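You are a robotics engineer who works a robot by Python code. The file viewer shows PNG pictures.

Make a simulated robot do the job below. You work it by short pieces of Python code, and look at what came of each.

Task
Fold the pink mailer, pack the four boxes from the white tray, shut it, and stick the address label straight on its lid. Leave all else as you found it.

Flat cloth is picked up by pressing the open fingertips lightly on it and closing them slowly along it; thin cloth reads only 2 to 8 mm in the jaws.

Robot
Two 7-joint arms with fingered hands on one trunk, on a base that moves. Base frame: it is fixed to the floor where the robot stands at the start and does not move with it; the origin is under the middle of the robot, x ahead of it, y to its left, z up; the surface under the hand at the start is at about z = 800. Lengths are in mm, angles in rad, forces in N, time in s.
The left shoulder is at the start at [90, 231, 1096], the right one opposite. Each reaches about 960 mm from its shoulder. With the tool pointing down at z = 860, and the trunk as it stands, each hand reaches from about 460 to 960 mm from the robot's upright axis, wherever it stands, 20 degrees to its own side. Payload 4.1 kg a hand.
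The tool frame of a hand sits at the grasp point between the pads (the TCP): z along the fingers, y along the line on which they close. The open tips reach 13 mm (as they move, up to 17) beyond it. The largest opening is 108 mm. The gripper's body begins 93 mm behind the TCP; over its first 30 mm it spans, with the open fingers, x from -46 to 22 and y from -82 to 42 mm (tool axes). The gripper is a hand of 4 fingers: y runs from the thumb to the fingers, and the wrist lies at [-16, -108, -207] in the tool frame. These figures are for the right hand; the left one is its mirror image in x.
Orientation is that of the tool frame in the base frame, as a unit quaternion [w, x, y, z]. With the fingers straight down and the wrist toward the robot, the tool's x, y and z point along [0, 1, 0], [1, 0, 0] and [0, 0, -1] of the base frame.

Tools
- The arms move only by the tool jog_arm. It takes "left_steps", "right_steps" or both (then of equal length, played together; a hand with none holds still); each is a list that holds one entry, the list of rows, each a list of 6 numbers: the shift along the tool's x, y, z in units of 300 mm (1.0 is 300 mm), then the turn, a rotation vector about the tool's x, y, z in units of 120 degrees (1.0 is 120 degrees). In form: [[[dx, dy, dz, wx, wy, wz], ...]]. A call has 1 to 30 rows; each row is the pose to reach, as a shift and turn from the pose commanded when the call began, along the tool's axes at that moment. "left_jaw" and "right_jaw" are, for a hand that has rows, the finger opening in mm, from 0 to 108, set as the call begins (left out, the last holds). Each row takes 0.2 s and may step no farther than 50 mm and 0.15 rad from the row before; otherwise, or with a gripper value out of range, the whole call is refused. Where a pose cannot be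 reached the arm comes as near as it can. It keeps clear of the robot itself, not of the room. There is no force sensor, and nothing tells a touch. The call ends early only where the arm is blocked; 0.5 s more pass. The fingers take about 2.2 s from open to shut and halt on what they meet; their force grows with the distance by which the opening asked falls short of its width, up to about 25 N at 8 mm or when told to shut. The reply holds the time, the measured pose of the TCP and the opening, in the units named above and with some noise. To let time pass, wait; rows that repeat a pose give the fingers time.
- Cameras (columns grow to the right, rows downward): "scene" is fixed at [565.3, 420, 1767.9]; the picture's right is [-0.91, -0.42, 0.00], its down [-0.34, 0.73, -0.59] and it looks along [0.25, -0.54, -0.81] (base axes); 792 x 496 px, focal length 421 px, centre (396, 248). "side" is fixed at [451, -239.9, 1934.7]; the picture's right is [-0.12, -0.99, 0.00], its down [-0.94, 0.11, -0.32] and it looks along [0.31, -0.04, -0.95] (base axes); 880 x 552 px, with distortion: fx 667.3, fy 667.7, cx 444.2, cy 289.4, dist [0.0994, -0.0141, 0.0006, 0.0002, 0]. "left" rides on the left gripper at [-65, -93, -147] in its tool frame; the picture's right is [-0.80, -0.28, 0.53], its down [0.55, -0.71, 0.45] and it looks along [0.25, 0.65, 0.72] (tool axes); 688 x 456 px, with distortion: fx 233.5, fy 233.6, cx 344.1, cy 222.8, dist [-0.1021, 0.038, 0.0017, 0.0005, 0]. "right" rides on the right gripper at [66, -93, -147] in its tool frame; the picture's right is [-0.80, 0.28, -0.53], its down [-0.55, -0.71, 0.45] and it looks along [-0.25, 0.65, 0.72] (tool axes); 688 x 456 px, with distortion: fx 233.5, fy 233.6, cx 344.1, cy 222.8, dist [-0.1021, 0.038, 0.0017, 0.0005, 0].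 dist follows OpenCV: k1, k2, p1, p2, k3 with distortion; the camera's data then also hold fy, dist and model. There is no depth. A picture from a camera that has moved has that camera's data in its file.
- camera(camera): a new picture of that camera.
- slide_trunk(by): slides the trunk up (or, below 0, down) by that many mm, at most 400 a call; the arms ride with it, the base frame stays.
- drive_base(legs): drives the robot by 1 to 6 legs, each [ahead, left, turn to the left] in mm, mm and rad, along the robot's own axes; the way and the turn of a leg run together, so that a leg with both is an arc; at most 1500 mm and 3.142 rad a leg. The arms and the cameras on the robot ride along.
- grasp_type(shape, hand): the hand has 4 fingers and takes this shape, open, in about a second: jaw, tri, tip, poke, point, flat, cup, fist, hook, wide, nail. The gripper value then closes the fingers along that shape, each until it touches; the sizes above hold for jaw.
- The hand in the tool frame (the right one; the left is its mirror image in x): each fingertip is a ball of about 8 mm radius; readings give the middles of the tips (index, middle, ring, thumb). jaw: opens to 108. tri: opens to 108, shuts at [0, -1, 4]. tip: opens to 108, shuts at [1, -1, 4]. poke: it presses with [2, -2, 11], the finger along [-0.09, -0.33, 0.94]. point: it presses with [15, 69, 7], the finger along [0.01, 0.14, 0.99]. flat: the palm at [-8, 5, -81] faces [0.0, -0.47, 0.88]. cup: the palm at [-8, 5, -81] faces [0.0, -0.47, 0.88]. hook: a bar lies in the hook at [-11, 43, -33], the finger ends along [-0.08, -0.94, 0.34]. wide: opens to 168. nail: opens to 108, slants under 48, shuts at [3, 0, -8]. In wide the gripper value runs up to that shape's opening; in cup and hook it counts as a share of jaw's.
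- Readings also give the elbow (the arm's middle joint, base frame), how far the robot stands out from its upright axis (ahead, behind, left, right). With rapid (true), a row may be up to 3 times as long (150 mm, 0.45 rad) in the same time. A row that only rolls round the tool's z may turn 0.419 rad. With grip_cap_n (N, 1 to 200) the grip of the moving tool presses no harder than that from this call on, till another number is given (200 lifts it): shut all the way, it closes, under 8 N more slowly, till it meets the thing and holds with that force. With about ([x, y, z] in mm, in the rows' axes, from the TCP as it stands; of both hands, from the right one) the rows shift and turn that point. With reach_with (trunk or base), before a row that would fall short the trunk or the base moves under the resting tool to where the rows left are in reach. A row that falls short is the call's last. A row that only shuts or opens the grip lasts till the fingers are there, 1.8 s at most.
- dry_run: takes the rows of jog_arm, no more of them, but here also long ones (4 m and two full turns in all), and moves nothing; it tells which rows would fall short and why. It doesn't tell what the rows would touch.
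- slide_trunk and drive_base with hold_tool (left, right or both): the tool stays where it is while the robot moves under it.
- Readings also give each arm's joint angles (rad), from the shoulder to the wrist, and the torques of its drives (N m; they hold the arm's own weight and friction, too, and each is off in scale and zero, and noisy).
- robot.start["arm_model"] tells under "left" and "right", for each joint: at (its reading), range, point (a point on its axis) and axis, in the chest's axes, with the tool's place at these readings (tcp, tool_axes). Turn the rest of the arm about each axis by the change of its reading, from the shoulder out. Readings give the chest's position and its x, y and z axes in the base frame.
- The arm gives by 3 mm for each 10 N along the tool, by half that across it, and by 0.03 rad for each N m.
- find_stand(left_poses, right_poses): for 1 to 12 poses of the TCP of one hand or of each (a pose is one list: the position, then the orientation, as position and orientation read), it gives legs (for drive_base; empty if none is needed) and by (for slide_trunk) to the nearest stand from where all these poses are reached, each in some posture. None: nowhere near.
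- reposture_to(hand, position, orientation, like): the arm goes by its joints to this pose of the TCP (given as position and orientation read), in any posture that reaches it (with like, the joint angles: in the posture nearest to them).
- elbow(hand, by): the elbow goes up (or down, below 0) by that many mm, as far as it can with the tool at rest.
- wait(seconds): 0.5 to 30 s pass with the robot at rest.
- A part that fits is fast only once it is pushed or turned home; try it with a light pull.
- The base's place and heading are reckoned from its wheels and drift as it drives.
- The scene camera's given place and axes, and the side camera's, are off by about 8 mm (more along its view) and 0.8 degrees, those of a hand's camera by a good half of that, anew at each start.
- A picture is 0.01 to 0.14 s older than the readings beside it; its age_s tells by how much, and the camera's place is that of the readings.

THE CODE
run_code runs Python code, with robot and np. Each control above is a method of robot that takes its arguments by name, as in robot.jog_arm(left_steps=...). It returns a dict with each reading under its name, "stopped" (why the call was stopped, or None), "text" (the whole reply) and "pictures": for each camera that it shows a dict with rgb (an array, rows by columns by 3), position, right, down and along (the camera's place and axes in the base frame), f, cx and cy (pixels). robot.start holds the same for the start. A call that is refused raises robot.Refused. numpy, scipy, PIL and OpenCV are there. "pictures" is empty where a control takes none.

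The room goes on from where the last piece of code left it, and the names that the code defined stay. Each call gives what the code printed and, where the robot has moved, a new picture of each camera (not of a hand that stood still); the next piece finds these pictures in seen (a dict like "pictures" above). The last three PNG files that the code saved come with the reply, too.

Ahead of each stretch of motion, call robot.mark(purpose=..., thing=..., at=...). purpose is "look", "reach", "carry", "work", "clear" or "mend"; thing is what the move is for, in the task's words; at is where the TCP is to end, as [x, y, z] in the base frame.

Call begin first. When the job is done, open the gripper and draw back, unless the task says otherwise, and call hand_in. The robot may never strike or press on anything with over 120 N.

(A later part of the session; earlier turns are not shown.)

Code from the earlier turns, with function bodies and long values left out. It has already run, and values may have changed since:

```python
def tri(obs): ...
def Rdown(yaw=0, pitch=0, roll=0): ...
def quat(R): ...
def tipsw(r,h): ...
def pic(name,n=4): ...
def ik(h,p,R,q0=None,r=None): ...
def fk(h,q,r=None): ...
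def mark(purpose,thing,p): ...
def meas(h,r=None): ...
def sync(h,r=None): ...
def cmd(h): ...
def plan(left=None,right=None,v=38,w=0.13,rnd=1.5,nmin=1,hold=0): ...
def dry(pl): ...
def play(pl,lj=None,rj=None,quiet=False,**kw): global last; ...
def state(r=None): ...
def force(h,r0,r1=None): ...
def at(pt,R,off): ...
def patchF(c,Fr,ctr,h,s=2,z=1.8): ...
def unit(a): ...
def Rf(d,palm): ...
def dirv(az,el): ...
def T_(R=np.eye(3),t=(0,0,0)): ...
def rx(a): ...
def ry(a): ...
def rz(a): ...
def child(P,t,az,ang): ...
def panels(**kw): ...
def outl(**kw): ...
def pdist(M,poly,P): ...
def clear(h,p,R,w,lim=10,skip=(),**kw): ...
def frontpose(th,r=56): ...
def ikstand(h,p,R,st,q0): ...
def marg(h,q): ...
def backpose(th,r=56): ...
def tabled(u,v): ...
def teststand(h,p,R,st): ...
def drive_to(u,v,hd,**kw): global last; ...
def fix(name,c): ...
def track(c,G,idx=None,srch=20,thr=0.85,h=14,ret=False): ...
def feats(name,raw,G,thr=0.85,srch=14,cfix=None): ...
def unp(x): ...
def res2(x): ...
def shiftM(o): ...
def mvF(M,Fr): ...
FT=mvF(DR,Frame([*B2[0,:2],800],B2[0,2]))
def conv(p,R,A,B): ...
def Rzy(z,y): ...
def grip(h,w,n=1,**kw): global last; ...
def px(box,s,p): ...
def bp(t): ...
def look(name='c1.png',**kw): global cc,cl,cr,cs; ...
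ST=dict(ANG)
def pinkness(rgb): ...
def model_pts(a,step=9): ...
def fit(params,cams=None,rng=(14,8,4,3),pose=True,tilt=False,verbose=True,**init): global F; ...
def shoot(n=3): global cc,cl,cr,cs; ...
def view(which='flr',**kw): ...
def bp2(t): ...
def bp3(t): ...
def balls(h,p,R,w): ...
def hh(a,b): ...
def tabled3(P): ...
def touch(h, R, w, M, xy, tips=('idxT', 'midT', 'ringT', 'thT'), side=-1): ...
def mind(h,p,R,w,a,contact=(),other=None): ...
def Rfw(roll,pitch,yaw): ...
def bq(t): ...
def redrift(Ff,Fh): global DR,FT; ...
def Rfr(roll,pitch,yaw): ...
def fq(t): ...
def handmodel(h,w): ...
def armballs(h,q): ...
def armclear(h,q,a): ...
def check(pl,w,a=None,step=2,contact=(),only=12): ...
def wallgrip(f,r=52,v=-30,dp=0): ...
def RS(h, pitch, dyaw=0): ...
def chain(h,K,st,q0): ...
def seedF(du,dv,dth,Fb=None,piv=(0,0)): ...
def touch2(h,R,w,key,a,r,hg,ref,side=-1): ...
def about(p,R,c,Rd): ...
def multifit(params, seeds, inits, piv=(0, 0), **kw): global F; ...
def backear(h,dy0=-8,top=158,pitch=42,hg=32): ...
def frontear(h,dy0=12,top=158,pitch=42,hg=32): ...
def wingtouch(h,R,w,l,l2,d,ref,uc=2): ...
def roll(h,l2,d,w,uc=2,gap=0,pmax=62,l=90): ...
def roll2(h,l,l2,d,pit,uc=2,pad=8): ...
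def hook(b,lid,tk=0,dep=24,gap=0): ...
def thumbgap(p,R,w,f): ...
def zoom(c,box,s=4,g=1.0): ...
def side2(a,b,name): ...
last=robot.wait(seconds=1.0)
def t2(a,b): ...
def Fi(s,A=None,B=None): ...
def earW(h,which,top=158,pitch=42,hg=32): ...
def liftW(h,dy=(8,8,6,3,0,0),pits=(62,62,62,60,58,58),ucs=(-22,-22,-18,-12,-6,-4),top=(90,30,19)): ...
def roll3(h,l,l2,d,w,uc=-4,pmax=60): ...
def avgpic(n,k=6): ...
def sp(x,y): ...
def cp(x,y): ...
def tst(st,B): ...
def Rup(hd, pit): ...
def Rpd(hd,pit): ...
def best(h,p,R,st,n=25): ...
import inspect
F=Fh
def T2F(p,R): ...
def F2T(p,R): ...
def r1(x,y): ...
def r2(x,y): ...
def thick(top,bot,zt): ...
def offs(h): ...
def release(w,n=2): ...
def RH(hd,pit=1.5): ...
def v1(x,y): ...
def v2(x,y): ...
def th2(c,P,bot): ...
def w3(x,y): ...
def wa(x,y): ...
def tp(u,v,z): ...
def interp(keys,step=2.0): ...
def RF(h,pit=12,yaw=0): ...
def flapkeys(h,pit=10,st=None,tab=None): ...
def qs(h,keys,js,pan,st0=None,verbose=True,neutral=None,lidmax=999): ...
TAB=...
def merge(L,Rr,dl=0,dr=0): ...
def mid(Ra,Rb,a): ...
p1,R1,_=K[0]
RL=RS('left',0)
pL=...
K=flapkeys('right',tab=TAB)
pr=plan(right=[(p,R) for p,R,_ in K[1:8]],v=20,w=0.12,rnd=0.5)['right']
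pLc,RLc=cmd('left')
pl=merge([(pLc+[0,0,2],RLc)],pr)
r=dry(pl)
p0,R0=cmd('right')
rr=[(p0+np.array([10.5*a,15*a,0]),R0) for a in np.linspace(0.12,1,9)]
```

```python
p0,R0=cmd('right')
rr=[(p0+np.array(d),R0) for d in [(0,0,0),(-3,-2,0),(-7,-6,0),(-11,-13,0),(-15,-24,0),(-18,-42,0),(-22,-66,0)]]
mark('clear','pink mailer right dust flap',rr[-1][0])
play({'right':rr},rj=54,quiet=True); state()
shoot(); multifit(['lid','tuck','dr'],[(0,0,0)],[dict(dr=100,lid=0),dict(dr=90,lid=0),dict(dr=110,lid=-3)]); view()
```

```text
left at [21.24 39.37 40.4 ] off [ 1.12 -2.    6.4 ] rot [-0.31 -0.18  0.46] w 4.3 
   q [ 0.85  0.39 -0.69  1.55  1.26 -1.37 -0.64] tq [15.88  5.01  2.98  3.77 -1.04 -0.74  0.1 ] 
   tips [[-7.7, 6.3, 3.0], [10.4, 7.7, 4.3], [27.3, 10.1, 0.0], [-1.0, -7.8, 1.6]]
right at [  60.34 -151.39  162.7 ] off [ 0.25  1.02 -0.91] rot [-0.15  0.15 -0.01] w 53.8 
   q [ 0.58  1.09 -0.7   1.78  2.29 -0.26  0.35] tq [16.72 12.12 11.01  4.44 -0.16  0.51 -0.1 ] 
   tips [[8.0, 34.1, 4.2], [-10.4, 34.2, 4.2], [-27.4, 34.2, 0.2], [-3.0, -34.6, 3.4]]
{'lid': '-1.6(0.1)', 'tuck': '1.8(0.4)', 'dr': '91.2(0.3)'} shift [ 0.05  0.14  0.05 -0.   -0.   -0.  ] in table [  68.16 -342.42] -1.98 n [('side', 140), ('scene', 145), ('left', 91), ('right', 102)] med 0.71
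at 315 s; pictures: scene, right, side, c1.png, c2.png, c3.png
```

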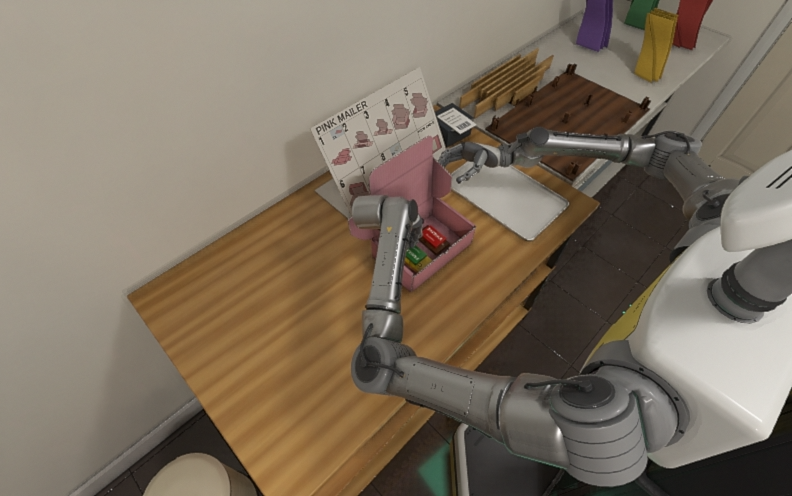

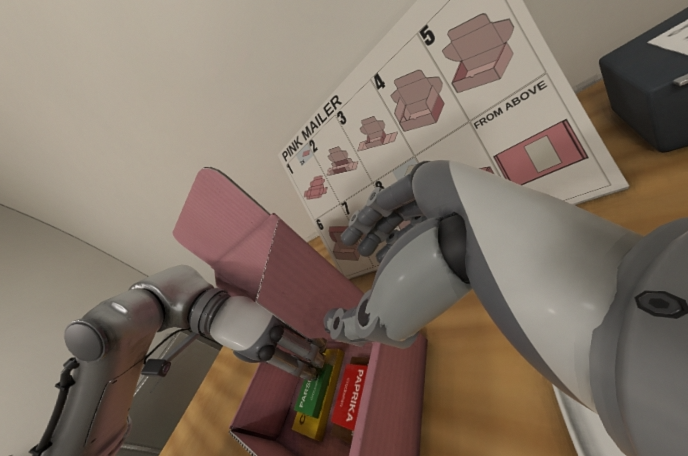

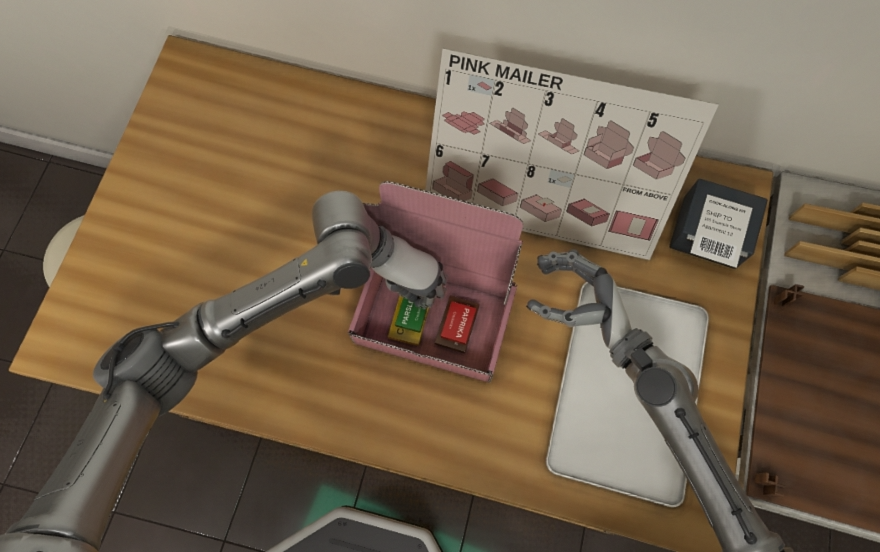

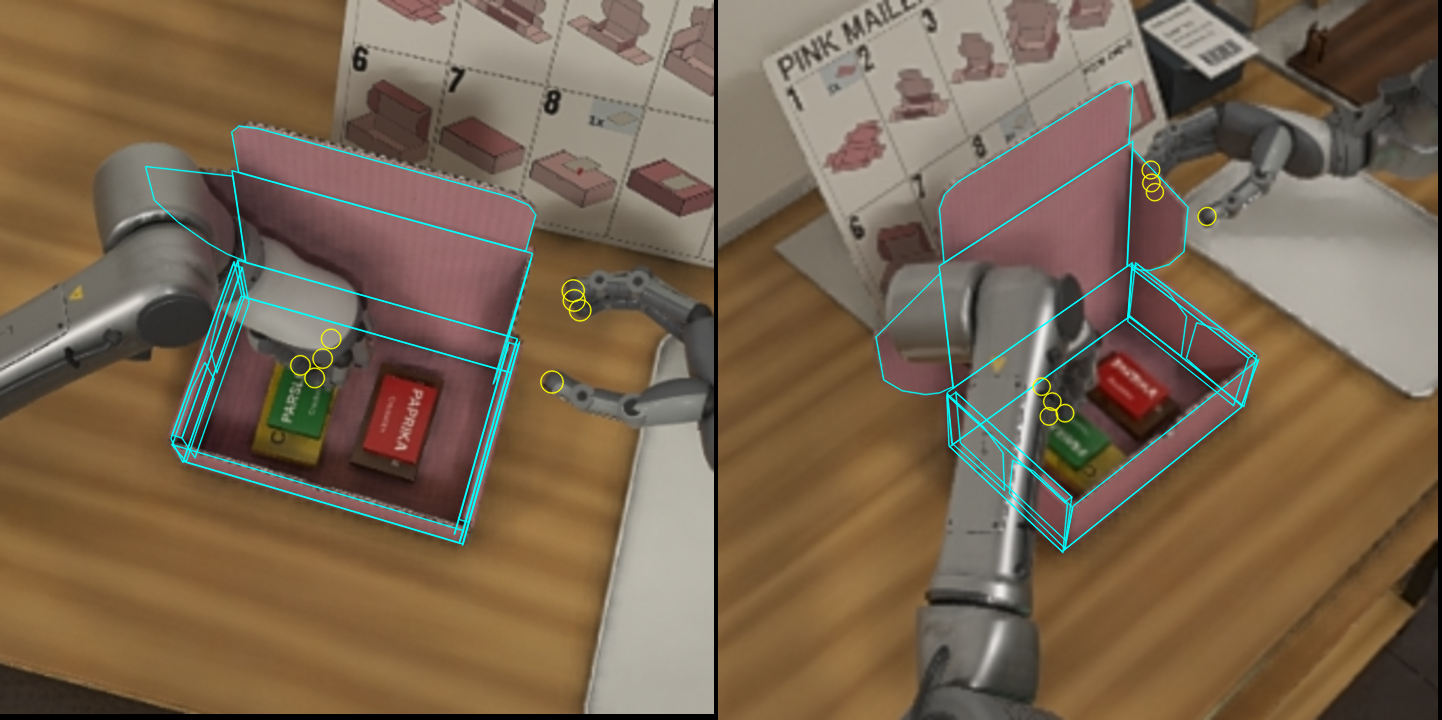

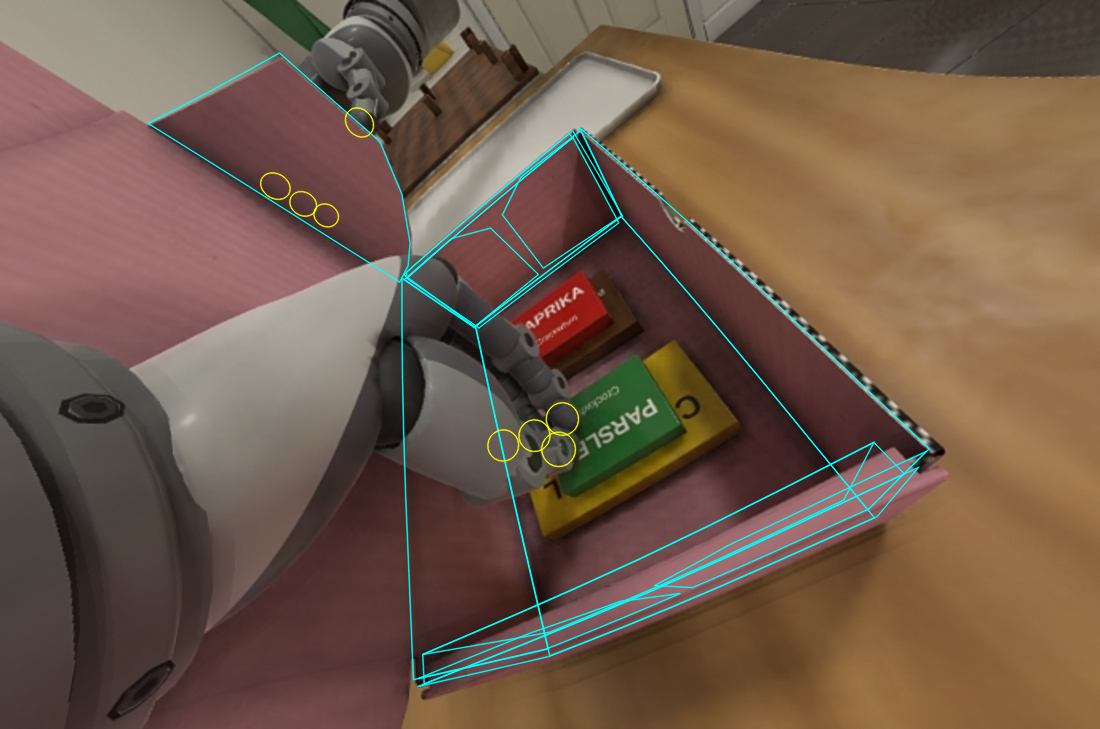

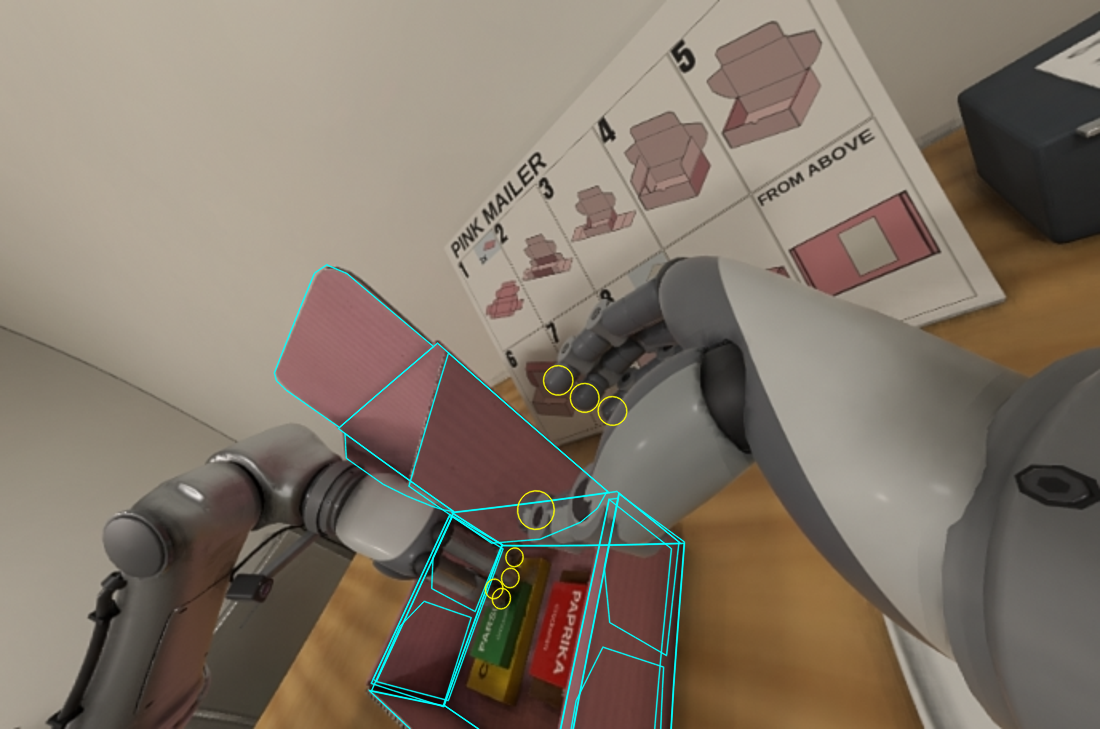

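```python
for pit in (0,-8,-14):
  for u in (18,22,26):
    C,r_,nm=balls('right',np.array([u,-38,41.]),Rdown(0,pit),4); P=panels(**ST)
    o=[]
    for q in ('lid','b','dr'):
        d=pdist(P[q][0],P[q][1],C)[0]-r_-0.9; i=np.argmin(d); o.append((q,nm[i],round(d[i],1),round(C[i,2])))
    print(pit,u,o)
KLf=flapkeys('left',tab=TAB)
RHo=Rdown(0,-10)
p0,R0=cmd('right')
pr=plan(right=[(np.array([0,-168,165.]),mid(R0,RHo,0.15)),(np.array([-68,-150,160.]),mid(R0,RHo,0.4)),(np.array([-62,-60,135.]),mid(R0,RHo,0.8)),(np.array([-10,-38,105.]),RHo),(np.array([18,-38,66.]),RHo,26),(np.array([20,-38,44.]),RHo,12),(np.array([20,-38,34.]),RHo,5)],v=42,w=0.14)['right']
q0,Q0=cmd('left'); q1,Q1,_=KLf[0]
pL=plan(left=[(q0+[-2,0,24],Q0,16),(np.array([0,48,110.]),Q0),(np.array([-25,120,142.]),mid(Q0,Q1,0.25)),(np.array([5,228,158.]),mid(Q0,Q1,0.75)),(np.array([60,250,160.]),Q1),(np.array([122,234,158.]),Q1),(q1,Q1,20)],v=42,w=0.14)['left']
pl=merge(pL,pr,dl=0,dr=1); print(len(pr),len(pL))
check(pl,{'left':54,'right':4},step=1,only=16)
r=dry(pl); print(r['text'][:100])
```

```text
0 18 [('lid', 'mid1', np.float64(9.4), 82), ('b', 'mid1', np.float64(9.5), 82), ('dr', 'palm', np.float64(21.1), 151)]
0 22 [('lid', 'mid1', np.float64(5.4), 82), ('b', 'mid1', np.float64(5.6), 82), ('dr', 'palm', np.float64(21.2), 151)]
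0 26 [('lid', 'mid1', np.float64(1.4), 82), ('b', 'mid1', np.float64(1.7), 82), ('dr', 'palm', np.float64(21.0), 155)]
-8 18 [('lid', 'mid1', np.float64(3.6), 125), ('b', 'mid1', np.float64(3.8), 76), ('dr', 'palm', np.float64(20.9), 160)]
-8 22 [('lid', 'mid1', np.float64(-0.4), 125), ('b', 'mid1', np.float64(-0.2), 76), ('dr', 'palm', np.float64(20.8), 165)]
-8 26 [('lid', 'mid1', np.float64(-4.4), 125), ('b', 'mid1', np.float64(-4.2), 76), ('dr', 'palm', np.float64(20.8), 165)]
-14 18 [('lid', 'mid1', np.float64(-5.2), 119), ('b', 'mid1', np.float64(-0.9), 79), ('dr', 'flange', np.float64(20.0), 188)]
-14 22 [('lid', 'mid1', np.float64(-9.2), 119), ('b', 'mid1', np.float64(-4.9), 79), ('dr', 'flange', np.float64(18.8), 188)]
-14 26 [('lid', 'mid1', np.float64(-11.5), 103), ('b', 'mid1', np.float64(-8.9), 79), ('dr', 'flange', np.float64(17.8), 188)]
18 25
l 0 [20. 41. 39.] (13.2, 'flange-lid') 
r 10 [-42. -51. 123.] (5.7, 'ring1-dr') 
r 11 [-18. -42. 109.] (14.2, 'palm-dr') 
r 13 [ 13. -38.  71.] (8.1, 'mid1-lid') 
r 14 [ 19. -38.  57.] (1.8, 'mid1-lid') 
r 15 [ 20. -38.  47.] (0.2, 'mid1-lid') 
r 16 [ 20. -38.  40.] (-0.6, 'mid1-lid') 
r 17 [ 20. -38.  36.] (-0.8, 'mid1-lid') 
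r 18 [ 20. -38.  34.] (-1.0, 'mid1-lid') 
r 19 [ 20. -38.  34.] (-1.0, 'mid1-lid') 
r 20 [ 20. -38.  34.] (-1.0, 'mid1-lid') 
r 21 [ 20. -38.  34.] (-1.0, 'mid1-lid') 
l 22 [137. 202. 157.] (9.7, 'thT-dl') 
r 22 [ 20. -38.  34.] (-1.0, 'mid1-lid') 
l 23 [144. 186. 156.] (10.4, 'th3-dl') 
r 23 [ 20. -38.  34.] (-1.0, 'mid1-lid') 
l 24 [147. 179. 156.] (9.7, 'th2-dl') 
r 24 [ 20. -38.  34.] (-1.0, 'mid1-lid') 
rows 25 every row is in reach
left fingertips at the last pose, as now bent (base frame): [[991.0, -140.0, 964.0], [993.0, -138.0, 947.0], [995.0, -131.0, 931.0], [978.0, -137.0, 958.0]]
right fingertips at the last pose, as now bent (base frame): [[816.0, -293.0, 822.0], [810.0, -310.0, 823.0], [805.0, -326.0, 826.0], [750.0, -278.0, 836.0]]
every row is in reach
left fingertips at the last pose, as now bent (base frame): [[991.0, -140.0, 9
at 315 s; pictures: scene, side
```

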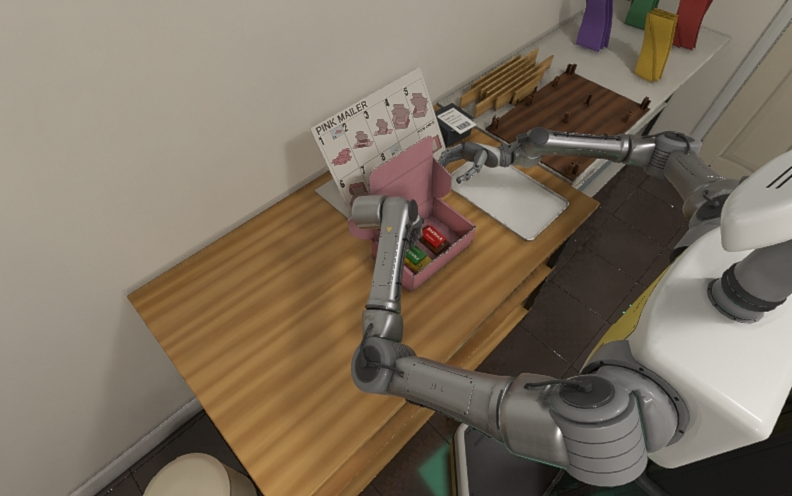

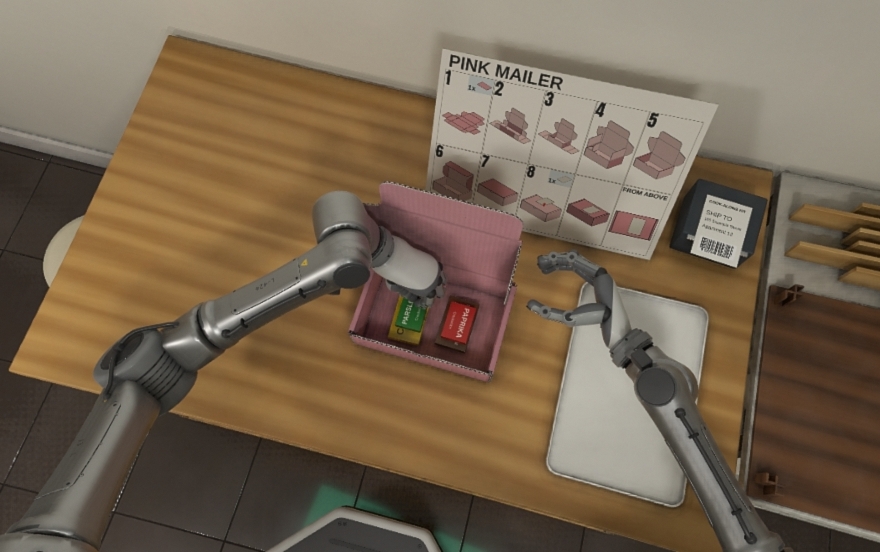

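```python
RHo=Rdown(0,-14)
pr=plan(right=[(np.array([0,-168,165.]),mid(R0,RHo,0.15)),(np.array([-74,-150,160.]),mid(R0,RHo,0.4)),(np.array([-76,-55,135.]),mid(R0,RHo,0.9)),(np.array([-18,-35,105.]),RHo),(np.array([6,-38,66.]),RHo,26),(np.array([10,-39,44.]),RHo,12),(np.array([11,-39,34.5]),RHo,5)],v=42,w=0.14)['right']
pl=merge(pL,pr,dl=0,dr=1); print(len(pr),len(pL))
check(pl,{'left':54,'right':4},step=1,only=12)
r=dry(pl); print(r['text'][:40])
if 'short' not in r['text']:
    mark('reach','pink mailer left dust flap',q1)
    # left leaves shut, opens once it is out of the mailer
    play({h:pl[h][:6] for h in pl},rj=4,quiet=True)
    play({h:pl[h][6:] for h in pl},lj=54,quiet=True); state()
    shoot(); fit(['b','lid','tuck','dr','dl']); view()
```

```text
18 25
r 14 [  7. -38.  59.] (7.8, 'mid1-lid') 
r 15 [  9. -39.  48.] (4.9, 'mid1-lid') 
r 16 [ 10. -39.  41.] (3.3, 'mid1-lid') 
r 17 [ 11. -39.  36.] (2.5, 'mid1-lid') 
r 18 [ 11. -39.  34.] (2.2, 'mid1-lid') 
r 19 [ 11. -39.  34.] (2.2, 'mid1-lid') 
r 20 [ 11. -39.  34.] (2.2, 'mid1-lid') 
r 21 [ 11. -39.  34.] (2.2, 'mid1-lid') 
l 22 [137. 202. 157.] (9.7, 'thT-dl') 
r 22 [ 11. -39.  34.] (2.2, 'mid1-lid') 
l 23 [144. 186. 156.] (10.4, 'th3-dl') 
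r 23 [ 11. -39.  34.] (2.2, 'mid1-lid') 
l 24 [147. 179. 156.] (9.7, 'th2-dl') 
r 24 [ 11. -39.  34.] (2.2, 'mid1-lid') 
rows 25 every row is in reach
left fingertips at the last pose, as now bent (base frame): [[991.0, -140.0, 964.0], [993.0, -138.0, 947.0], [995.0, -131.0, 931.0], [978.0, -137.0, 958.0]]
right fingertips at the last pose, as now bent (base frame): [[807.0, -291.0, 820.0], [800.0, -307.0, 821.0], [796.0, -324.0, 825.0], [741.0, -275.0, 839.0]]
every row is in reach
left fingertips at
left at [-22.   125.86 142.2 ] off [-168.89  -53.6   -13.8 ] rot [ 54.77 -37.82 -64.7 ] w 48.4 
   q [ 0.62  0.57 -0.32  1.89  1.46 -1.35 -0.18] tq [19.66  7.19  6.53  6.88 -0.05  0.72  0.2 ] 
   tips [[-9.3, 33.1, 4.2], [10.3, 33.3, 3.3], [28.3, 34.2, -0.1], [3.2, -32.8, 2.8]]
right at [ -74.89 -119.1   150.8 ] off [-85.89 -80.1  116.3 ] rot [35.73 -4.74 -4.24] w 4.0 
   q [ 2.15  0.95 -2.56  2.27  2.85  0.39  0.26] tq [18.23 -0.41  5.1  -0.86 -0.47  0.7  -0.07] 
   tips [[9.3, 10.3, 4.2], [-10.4, 9.7, 3.7], [-26.4, 10.2, -0.3], [0.6, -9.6, 3.1]]
{'b': '85.0(0.3)', 'lid': '0.8(0.5)', 'tuck': '4.4(0.5)', 'dr': '90.2(0.3)', 'dl': '0.1(0.5)'} shift [-1.24 -1.13  0.32 -0.    0.   -0.  ] in table [  66.88 -343.51] -1.66 n [('side', 153), ('scene', 130), ('left', 108), ('right', 118)] med 0.71
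at 318 s; pictures: scene, right, left, side, c1.png, c2.png, c3.png
```

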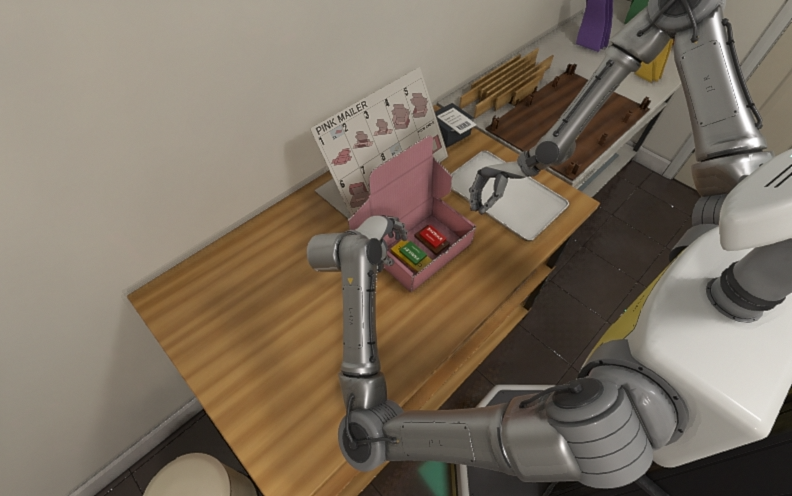

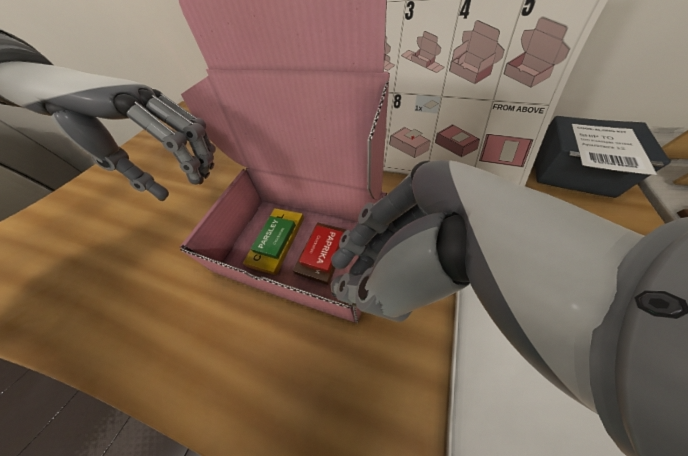

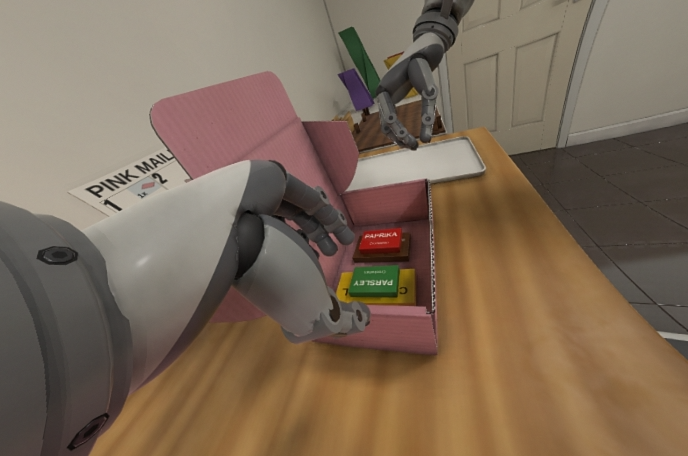

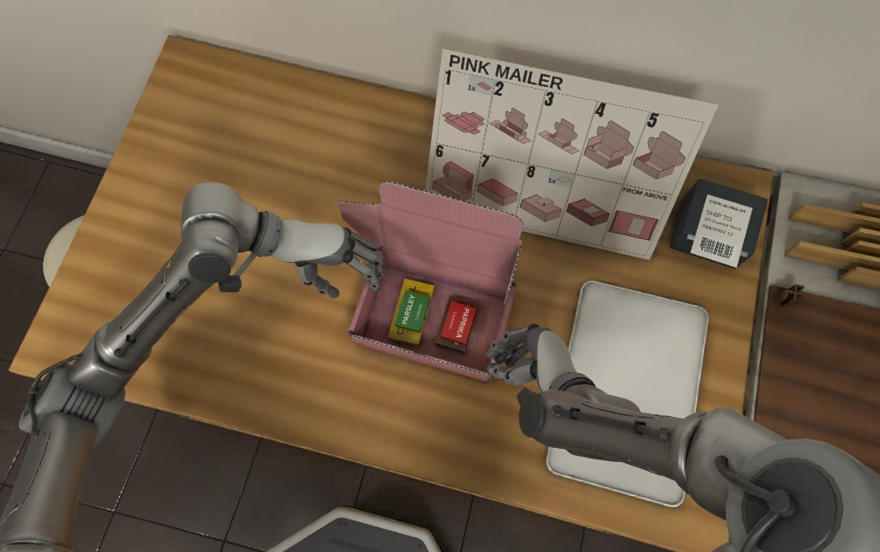

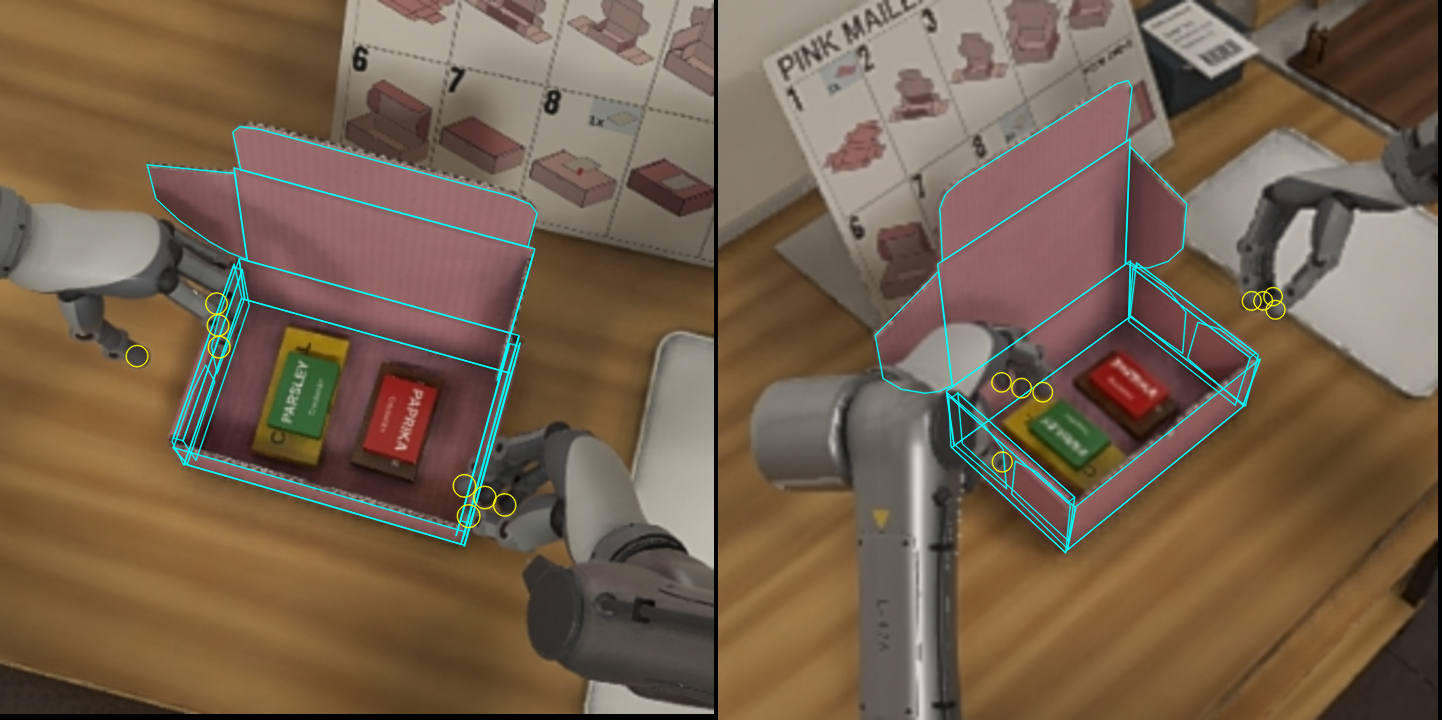

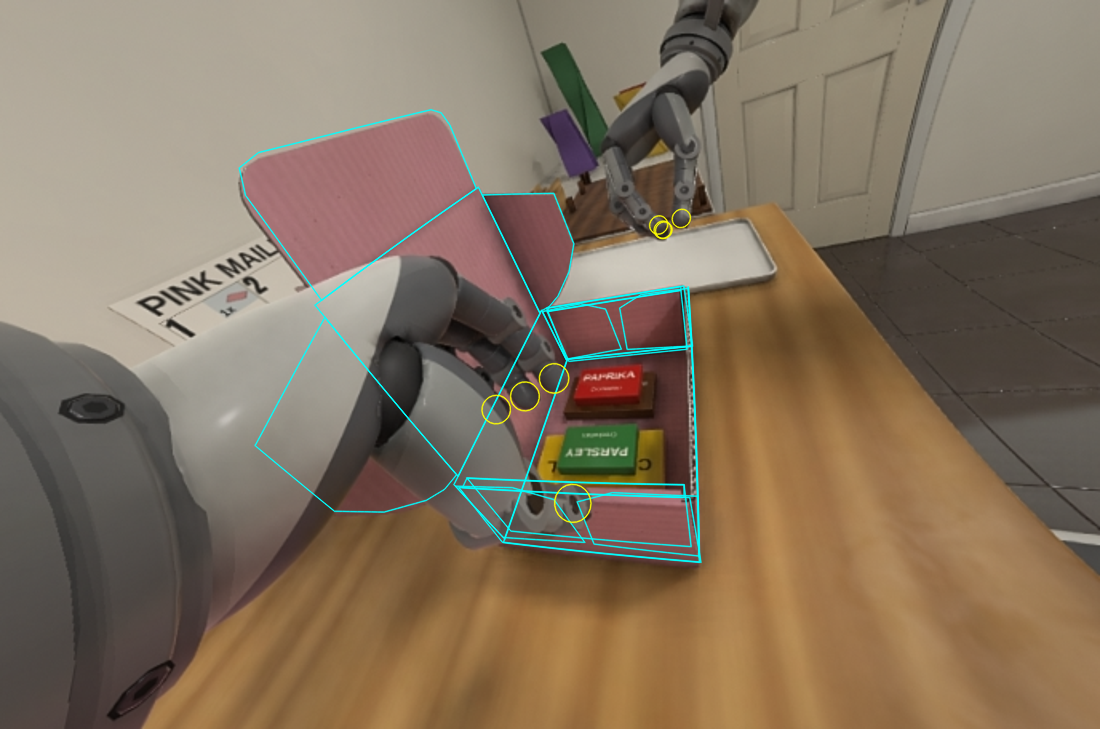

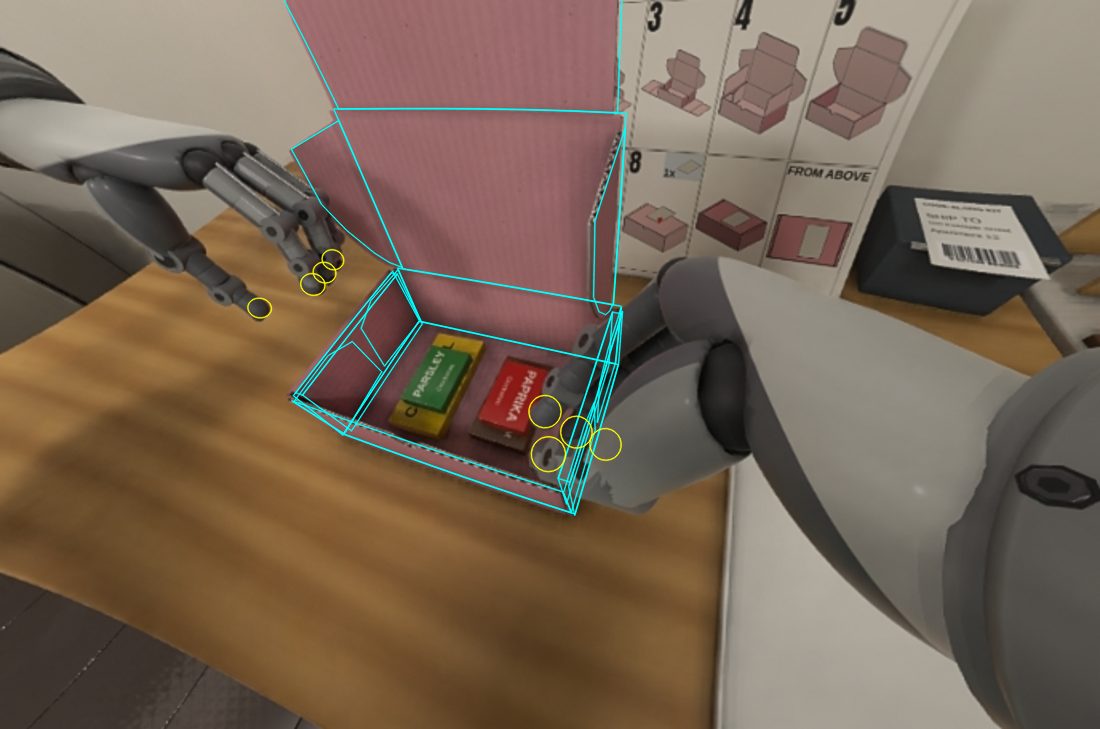

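```python
print(last['stopped']); print(last['text'][:1500])
print(last['right_elbow'],last['robot x, y, heading'],last['chest position'])
VL2=avgpic('right',6)
stn=(-548,-312,0.26,130)
bb=np.array(last['robot x, y, heading']); print(FT.l([bb[0],bb[1],800]),np.degrees(bb[2]-FT.th))
for p,R in [(np.array([-74,-60,140.]),mid(R0,RHo,0.9)),(np.array([-50,-40,130.]),Rdown(0,-5)),(np.array([11,-39,34.5]),RHo)]:
    r=best('right',*F2T(p,R),stn,n=30)
    print([(round(m,2),np.round(q,2).tolist()) for m,q in r[:12:3]])
```

```text
None
time: 318.4
left_position: [807.9, -121.0, 942.2]
left_orientation: [0.147, 0.977, 0.022, -0.154]
left_gripper_width: 48.4
left_shape: jaw
left_fingertips: [[-9.3, 33.1, 4.2], [10.3, 33.3, 3.3], [28.3, 34.2, -0.1], [3.2, -32.8, 2.8]]
left_joint angles: [0.621, 0.571, -0.316, 1.89, 1.456, -1.354, -0.183]
left_joint torques: [19.66, 7.19, 6.53, 6.88, -0.05, 0.72, 0.2]
left_elbow: [666.3, 280.8, 957.0]
right_position: [664.9, -326.8, 950.8]
right_orientation: [-0.234, 0.788, 0.527, 0.215]
right_gripper_width: 4.0
right_shape: jaw
right_fingertips: [[9.3, 10.3, 4.2], [-10.4, 9.7, 3.7], [-26.4, 10.2, -0.3], [0.6, -9.6, 3.1]]
right_joint angles: [2.149, 0.951, -2.564, 2.271, 2.855, 0.394, 0.26]
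right_joint torques: [18.23, -0.41, 5.1, -0.86, -0.47, 0.7, -0.07]
right_elbow: [418.8, -485.9, 1436.2]
right hand out of reach, approached as far as the arm can: row 2 (row 2: joint 3, 5 at its end (1 is at the shoulder); short by 9.0 mm and 0.07 rad)
left joints allow a turn about the tool's z of: [2.967, -3.665]
right joints allow a turn about the tool's z of: [0.0, -0.524]
trunk travel left (down, up): [-704.0, 236.0]
robot x, y, heading: [212.7, 9.4, -0.364]
stands out: [673.0, 289.0, 490.0, 471.0]
chest position: [220.6, 7.5, 1197.2]
chest axes: [[0.9357, -0.3528, -0.0041], [0.3528, 0.9357, 0.0014], [0.0033, -0.0028, 1.0]]
[418.8, -485.9, 1436.2] [212.7, 9.4, -0.364] [220.6, 7.5, 1197.2]
[-552.46 -303.53    0.  ] -0.2273905145852236
[(np.float64(0.66), [1.58, 0.98, -1.6, 1.95, -1.91, 1.05, -1.63]), (np.float64(0.65), [1.27, 0.95, -1.2, 1.96, -2.01, 1.31, -1.76]), (np.float64(0.31), [1.06, 0.9, -1.15, 2.3, 0.9, -1.51, 1.64]), (np.float64(0.31), [1.13, 0.94, -1.23, 2.3, 0.92, -1.44, 1.68])]
[(np.float64(0.7), [1.77, 0.79, -1.82, 1.91, -2.02, 1.06, -1.43]), (np.float64(0.69), [1.54, 0.84, -1.52, 1.92, -2.1, 1.27, -1.57]), (np.float64(0.37), [1.22, 0.82, -1.38, 2.24, 0.76, -1.54, 1.74]), (np.float64(0.36), [1.09, 0.77, -1.23, 2.23, 0.71, -1.65, 1.64])]
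[(np.float64(0.87), [1.39, 0.71, -1.55, 1.51, -2.0, 1.09, -1.88]), (np.float64(0.73), [1.2, 0.72, -1.48, 1.86, 0.87, -1.28, 1.56]), (np.float64(0.55), [1.01, 0.65, -1.21, 1.84, 0.76, -1.46, 1.4]), (np.float64(0.41), [0.86, 0.55, -1.01, 1.82, 0.65, -1.59, 1.25])]
at 318 s; pictures: none, as the robot has not moved
```

```python
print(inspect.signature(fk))
qa=np.array(last['right_joint angles'])
o=fk('right',qa); print(o[0],meas('right')[0])
stn=(-552.5,-303.5,-0.23,130)
sync('left'); sync('right')
pl_,Rl_=meas('left'); Bl=balls('left',pl_,Rl_,54)
for p,R in [(np.array([-75,-60,150.]),mid(R0,RHo,0.9)),(np.array([-60,-45,150.]),Rdown(0,-5)),(np.array([-75,-100,160.]),Rdown(10,0,0)),(np.array([-40,-38,130.]),Rdown(0,-10))]:
    qb=ik('right',p,R,np.array([1.15,0.85,-1.3,2.2,0.8,-1.5,1.6]))[0]
    print('target',p,np.round(qb,2))
    for a in np.linspace(0,1,9):
        q=qa+(qb-qa)*a; pp,RR_=fk('right',q)[:2]
        print('   ',np.round(pp),mind('right',pp,RR_,4,ST),hh(balls('right',pp,RR_,4),Bl))
```

```text
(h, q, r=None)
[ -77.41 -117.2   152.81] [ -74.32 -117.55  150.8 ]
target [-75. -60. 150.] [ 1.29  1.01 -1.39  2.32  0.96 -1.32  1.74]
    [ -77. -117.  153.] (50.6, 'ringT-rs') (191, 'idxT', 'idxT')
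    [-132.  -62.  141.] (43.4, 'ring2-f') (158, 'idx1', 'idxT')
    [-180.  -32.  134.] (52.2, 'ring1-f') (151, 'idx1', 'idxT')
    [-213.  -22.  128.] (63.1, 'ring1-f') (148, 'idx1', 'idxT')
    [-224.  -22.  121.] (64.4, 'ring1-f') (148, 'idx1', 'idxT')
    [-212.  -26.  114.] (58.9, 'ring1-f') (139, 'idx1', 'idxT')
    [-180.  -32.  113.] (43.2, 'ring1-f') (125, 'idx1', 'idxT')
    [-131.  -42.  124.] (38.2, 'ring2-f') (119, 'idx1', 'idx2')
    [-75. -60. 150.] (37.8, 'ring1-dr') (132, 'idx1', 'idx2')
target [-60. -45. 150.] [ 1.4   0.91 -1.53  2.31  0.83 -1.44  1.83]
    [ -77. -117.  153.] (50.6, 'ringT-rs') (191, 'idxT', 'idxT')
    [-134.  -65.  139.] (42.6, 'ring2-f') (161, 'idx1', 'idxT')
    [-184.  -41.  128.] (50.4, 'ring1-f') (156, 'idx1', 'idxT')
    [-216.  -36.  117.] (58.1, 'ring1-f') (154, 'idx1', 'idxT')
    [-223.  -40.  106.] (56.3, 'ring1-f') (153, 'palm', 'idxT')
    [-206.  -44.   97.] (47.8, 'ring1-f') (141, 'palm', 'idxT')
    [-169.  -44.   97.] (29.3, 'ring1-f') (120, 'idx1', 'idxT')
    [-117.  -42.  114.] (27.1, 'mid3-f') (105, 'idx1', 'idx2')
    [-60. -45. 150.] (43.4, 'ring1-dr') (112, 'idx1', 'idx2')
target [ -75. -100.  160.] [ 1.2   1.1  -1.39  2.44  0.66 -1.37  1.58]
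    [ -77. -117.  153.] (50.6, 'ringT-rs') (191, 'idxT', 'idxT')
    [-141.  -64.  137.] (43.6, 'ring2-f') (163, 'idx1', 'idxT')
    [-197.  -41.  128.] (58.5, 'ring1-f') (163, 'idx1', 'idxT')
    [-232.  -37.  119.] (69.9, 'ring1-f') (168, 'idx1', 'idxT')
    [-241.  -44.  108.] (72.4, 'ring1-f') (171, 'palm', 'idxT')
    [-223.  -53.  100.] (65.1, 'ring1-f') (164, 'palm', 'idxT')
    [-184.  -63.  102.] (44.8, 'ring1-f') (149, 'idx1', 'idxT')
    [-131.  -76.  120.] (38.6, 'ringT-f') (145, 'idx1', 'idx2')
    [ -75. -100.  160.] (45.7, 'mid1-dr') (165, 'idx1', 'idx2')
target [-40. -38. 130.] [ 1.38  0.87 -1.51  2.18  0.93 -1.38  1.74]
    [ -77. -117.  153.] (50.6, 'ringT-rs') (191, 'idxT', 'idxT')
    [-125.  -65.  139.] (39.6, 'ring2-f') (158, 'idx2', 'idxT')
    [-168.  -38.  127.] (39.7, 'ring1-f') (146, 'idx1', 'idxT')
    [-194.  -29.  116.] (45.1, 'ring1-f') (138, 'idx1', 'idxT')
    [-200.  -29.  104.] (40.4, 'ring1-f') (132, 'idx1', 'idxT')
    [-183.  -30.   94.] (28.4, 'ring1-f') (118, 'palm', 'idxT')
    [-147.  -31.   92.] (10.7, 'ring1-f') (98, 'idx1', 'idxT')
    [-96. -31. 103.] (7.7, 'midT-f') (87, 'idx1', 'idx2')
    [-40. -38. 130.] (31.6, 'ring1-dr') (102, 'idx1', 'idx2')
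at 318 s; pictures: none, as the robot has not moved
```

```python
p,R=np.array([-75,-60,150.]),mid(R0,RHo,0.9)
qb=ik('right',p,R,np.array([1.15,0.85,-1.3,2.2,0.8,-1.5,1.6]))[0]
mark('mend','pink mailer',p)
r=robot.reposture_to(hand='right',position=[float(x) for x in F.w(p)],orientation=[float(x) for x in quat(F.R@R)],like=[float(x) for x in qb])
last=r; print(r['stopped']); sync('right'); sync('left'); state()
p0,R0_=cmd('right')
pr=plan(right=[(np.array([-18,-35,108.]),RHo),(np.array([6,-38,66.]),RHo,26),(np.array([10,-39,44.]),RHo,12),(np.array([11,-39,34.5]),RHo,5)],v=40,w=0.13)['right']
KLf=flapkeys('left',tab=TAB); q1,Q1,_=KLf[0]; qn,Qn=cmd('left')
pL=plan(left=[(np.array([5,228,158.]),mid(Qn,Q1,0.66)),(np.array([60,250,160.]),Q1),(np.array([122,234,158.]),Q1),(q1,Q1,20)],v=42,w=0.14)['left']
pl=merge(pL,pr); print(len(pr),len(pL))
check(pl,{'left':54,'right':4},step=1,only=12)
r=dry(pl); print(r['text'][:40])
def qtrack(h,rows):
    q=np.array(last[h+'_joint angles'])
    for i,(p,R) in enumerate(rows):
        q=ik(h,p,R,q)[0]
        if i%3==0 or i==len(rows)-1: print(h,i,np.round(q,2),round(marg(h,q),2))
qtrack('left',pL); qtrack('right',pr)
```

```text
None
left at [-20.54 127.23 143.9 ] off [0. 0. 0.] rot [0. 0. 0.] w 52.3 
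   q [ 0.62  0.57 -0.32  1.89  1.46 -1.35 -0.18] tq [19.11  6.76  6.65  7.22 -0.08  0.85  0.19] 
   tips [[-9.2, 34.7, 3.6], [10.2, 35.1, 4.2], [28.8, 35.8, 0.7], [3.5, -34.3, 2.5]]
right at [-74.62 -57.48 149.8 ] off [0. 0. 0.] rot [0. 0. 0.] w 4.0 
   q [ 1.26  1.01 -1.35  2.34  0.96 -1.35  1.74] tq [19.68  6.56  9.66  2.49 -1.42  0.26 -0.02] 
   tips [[9.3, 10.3, 4.2], [-10.4, 9.7, 3.7], [-26.4, 10.2, -0.3], [0.6, -9.6, 3.1]]
9 18
r 5 [  9. -39.  48.] (8.9, 'mid1-lid') 
r 6 [ 10. -39.  41.] (7.2, 'mid1-lid') 
r 7 [ 11. -39.  36.] (6.4, 'mid1-lid') 
r 8 [ 11. -39.  34.] (6.1, 'mid1-lid') 
r 9 [ 11. -39.  34.] (6.1, 'mid1-lid') 
r 10 [ 11. -39.  34.] (6.1, 'mid1-lid') 
r 11 [ 11. -39.  34.] (6.1, 'mid1-lid') 
r 12 [ 11. -39.  34.] (6.1, 'mid1-lid') 
r 13 [ 11. -39.  34.] (6.1, 'mid1-lid') 
r 14 [ 11. -39.  34.] (6.1, 'mid1-lid') 
l 15 [139. 201. 157.] (8.4, 'thT-dl') 
r 15 [ 11. -39.  34.] (6.1, 'mid1-lid') 
l 16 [148. 185. 156.] (10.2, 'th3-dl') 
r 16 [ 11. -39.  34.] (6.1, 'mid1-lid') 
l 17 [151. 179. 156.] (9.8, 'th2-dl') 
r 17 [ 11. -39.  34.] (6.1, 'mid1-lid') 
rows 18 every row is in reach
left fingertips at the last pose, as now bent (base frame): [[1019.0, -144.0, 963.0], [1020.0, -141.0, 944.0], [1020.0, -134.0, 927.0], [950.0, -138.0, 951.0]]
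right fingertips at the last pose, as now bent (base frame): [[783.0, -284.0, 827.0], [776.0, -301.0, 828.0], [771.0, -318.0, 832.0], [763.0, -284.0, 834.0]]
every row is in reach
left fingertips at
left 0 [ 0.7   0.77 -0.54  1.89  1.61 -1.08 -0.16] 0.72
left 3 [ 0.51  0.74 -0.33  1.9   1.6  -1.    0.03] 0.71
left 6 [ 0.34  0.67 -0.16  1.93  1.51 -0.89  0.29] 0.68
left 9 [ 0.24  0.62 -0.13  1.96  1.3  -0.71  0.69] 0.65
left 12 [ 0.27  0.51 -0.17  1.88  0.94 -0.61  1.16] 0.73
left 15 [ 0.43  0.44 -0.26  1.69  0.87 -0.55  1.19] 0.84
left 17 [ 0.46  0.41 -0.29  1.65  0.81 -0.53  1.22] 0.81
right 0 [ 1.3   0.98 -1.41  2.28  0.96 -1.32  1.73] 0.33
right 3 [ 1.28  0.79 -1.48  1.97  0.94 -1.31  1.59] 0.64
right 6 [ 1.19  0.75 -1.45  1.89  0.87 -1.3   1.54] 0.71
right 8 [ 1.18  0.74 -1.45  1.88  0.86 -1.3   1.53] 0.71
at 321 s; pictures: scene, right, left, side
```

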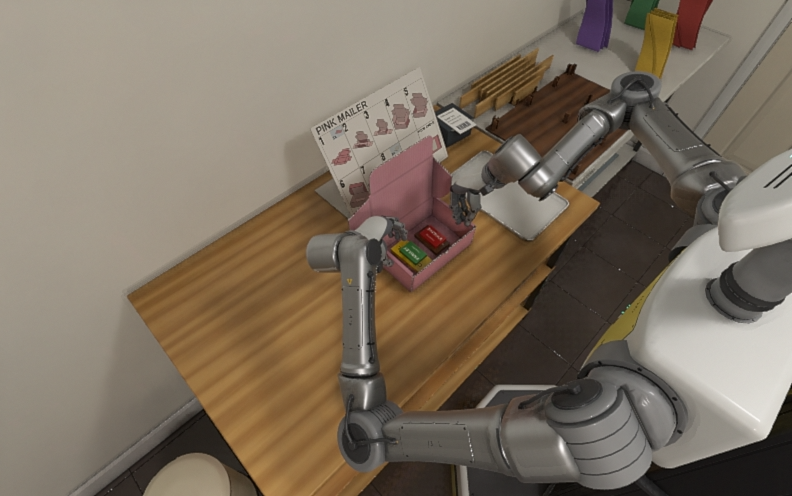

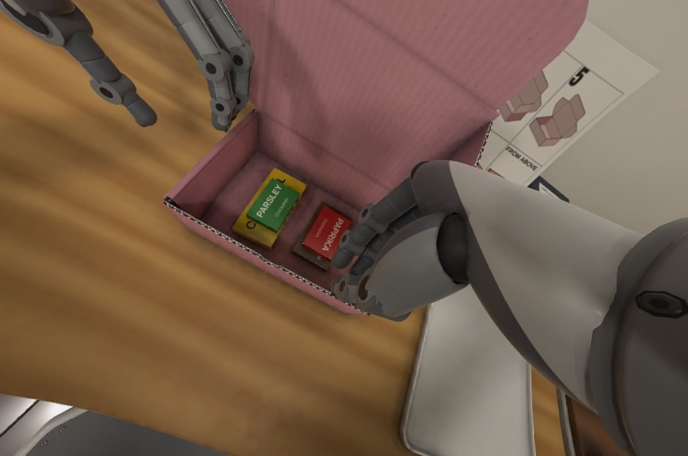

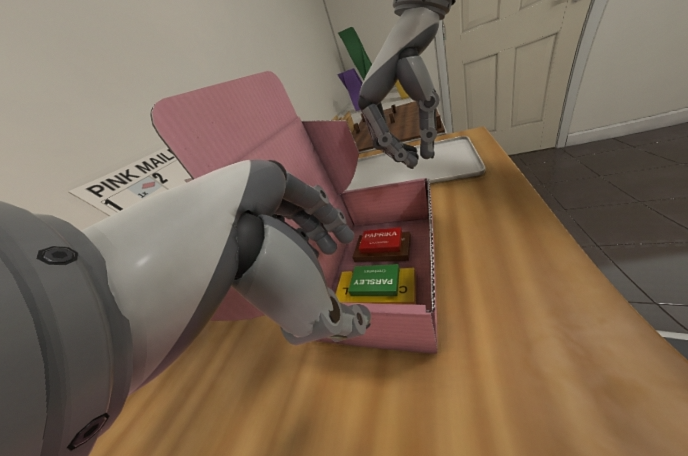

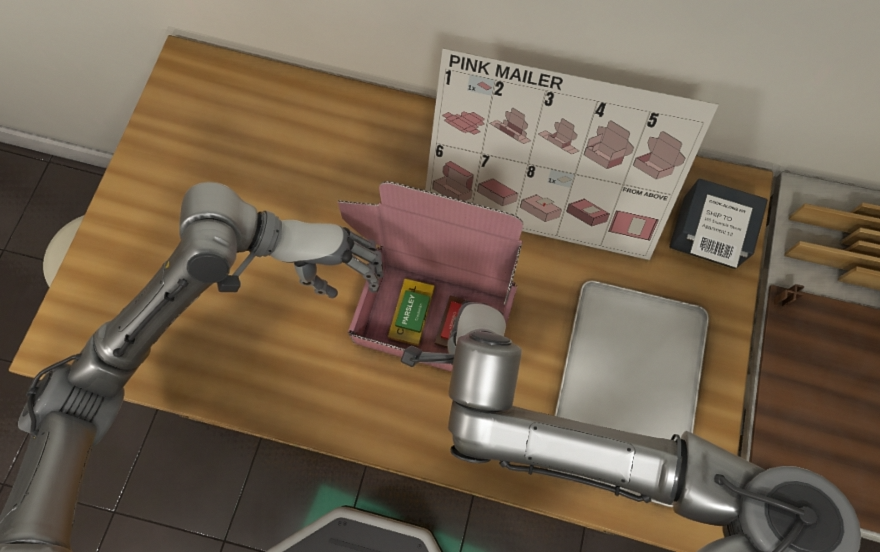

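```python
pr=plan(right=[(np.array([-18,-35,108.]),RHo),(np.array([7,-38,66.]),RHo,26),(np.array([12,-39,44.]),RHo,12),(np.array([13,-39,35]),RHo,5)],v=40,w=0.13)['right']
pl=merge(pL,pr)
mark('reach','pink mailer left dust flap',q1)
play(pl,quiet=True); state()
shoot(); fit(['b','lid','tuck','dr','dl']); view()
```

```text
left at [150.54 180.49 155.4 ] off [-0.4   1.03 -0.2 ] rot [-0.35 -0.25  0.27] w 52.6 
   q [ 0.45  0.2  -0.04  1.66  0.85 -0.74  0.96] tq [19.52  4.53  2.34 10.6  -0.27  1.04  0.15] 
   tips [[-9.2, 34.7, 3.6], [10.2, 35.1, 4.2], [28.8, 35.8, 0.7], [3.5, -34.3, 2.5]]
right at [ 14.09 -37.66  41.3 ] off [1.09 1.34 6.3 ] rot [ 0.08 -0.49  0.11] w 4.3 
   q [ 1.23  0.75 -1.48  1.89  0.87 -1.28  1.56] tq [13.99  5.55  4.27  1.26 -0.09 -0.04 -0.06] 
   tips [[9.1, 8.3, 4.2], [-9.4, 9.5, 5.1], [-26.4, 10.2, -0.3], [0.6, -9.6, 3.1]]
{'b': '88.3(0.3)', 'lid': '-2.8(0.5)', 'tuck': '2.7(0.4)', 'dr': '90.0(0.5)', 'dl': '-1.2(0.4)'} shift [ 1.03  0.14 -0.17 -0.    0.   -0.  ] in table [  67.92 -343.4 ] -1.83 n [('side', 134), ('scene', 126), ('left', 52), ('right', 52)] med 0.66
at 326 s; pictures: scene, right, left, side, c1.png, c2.png, c3.png
```

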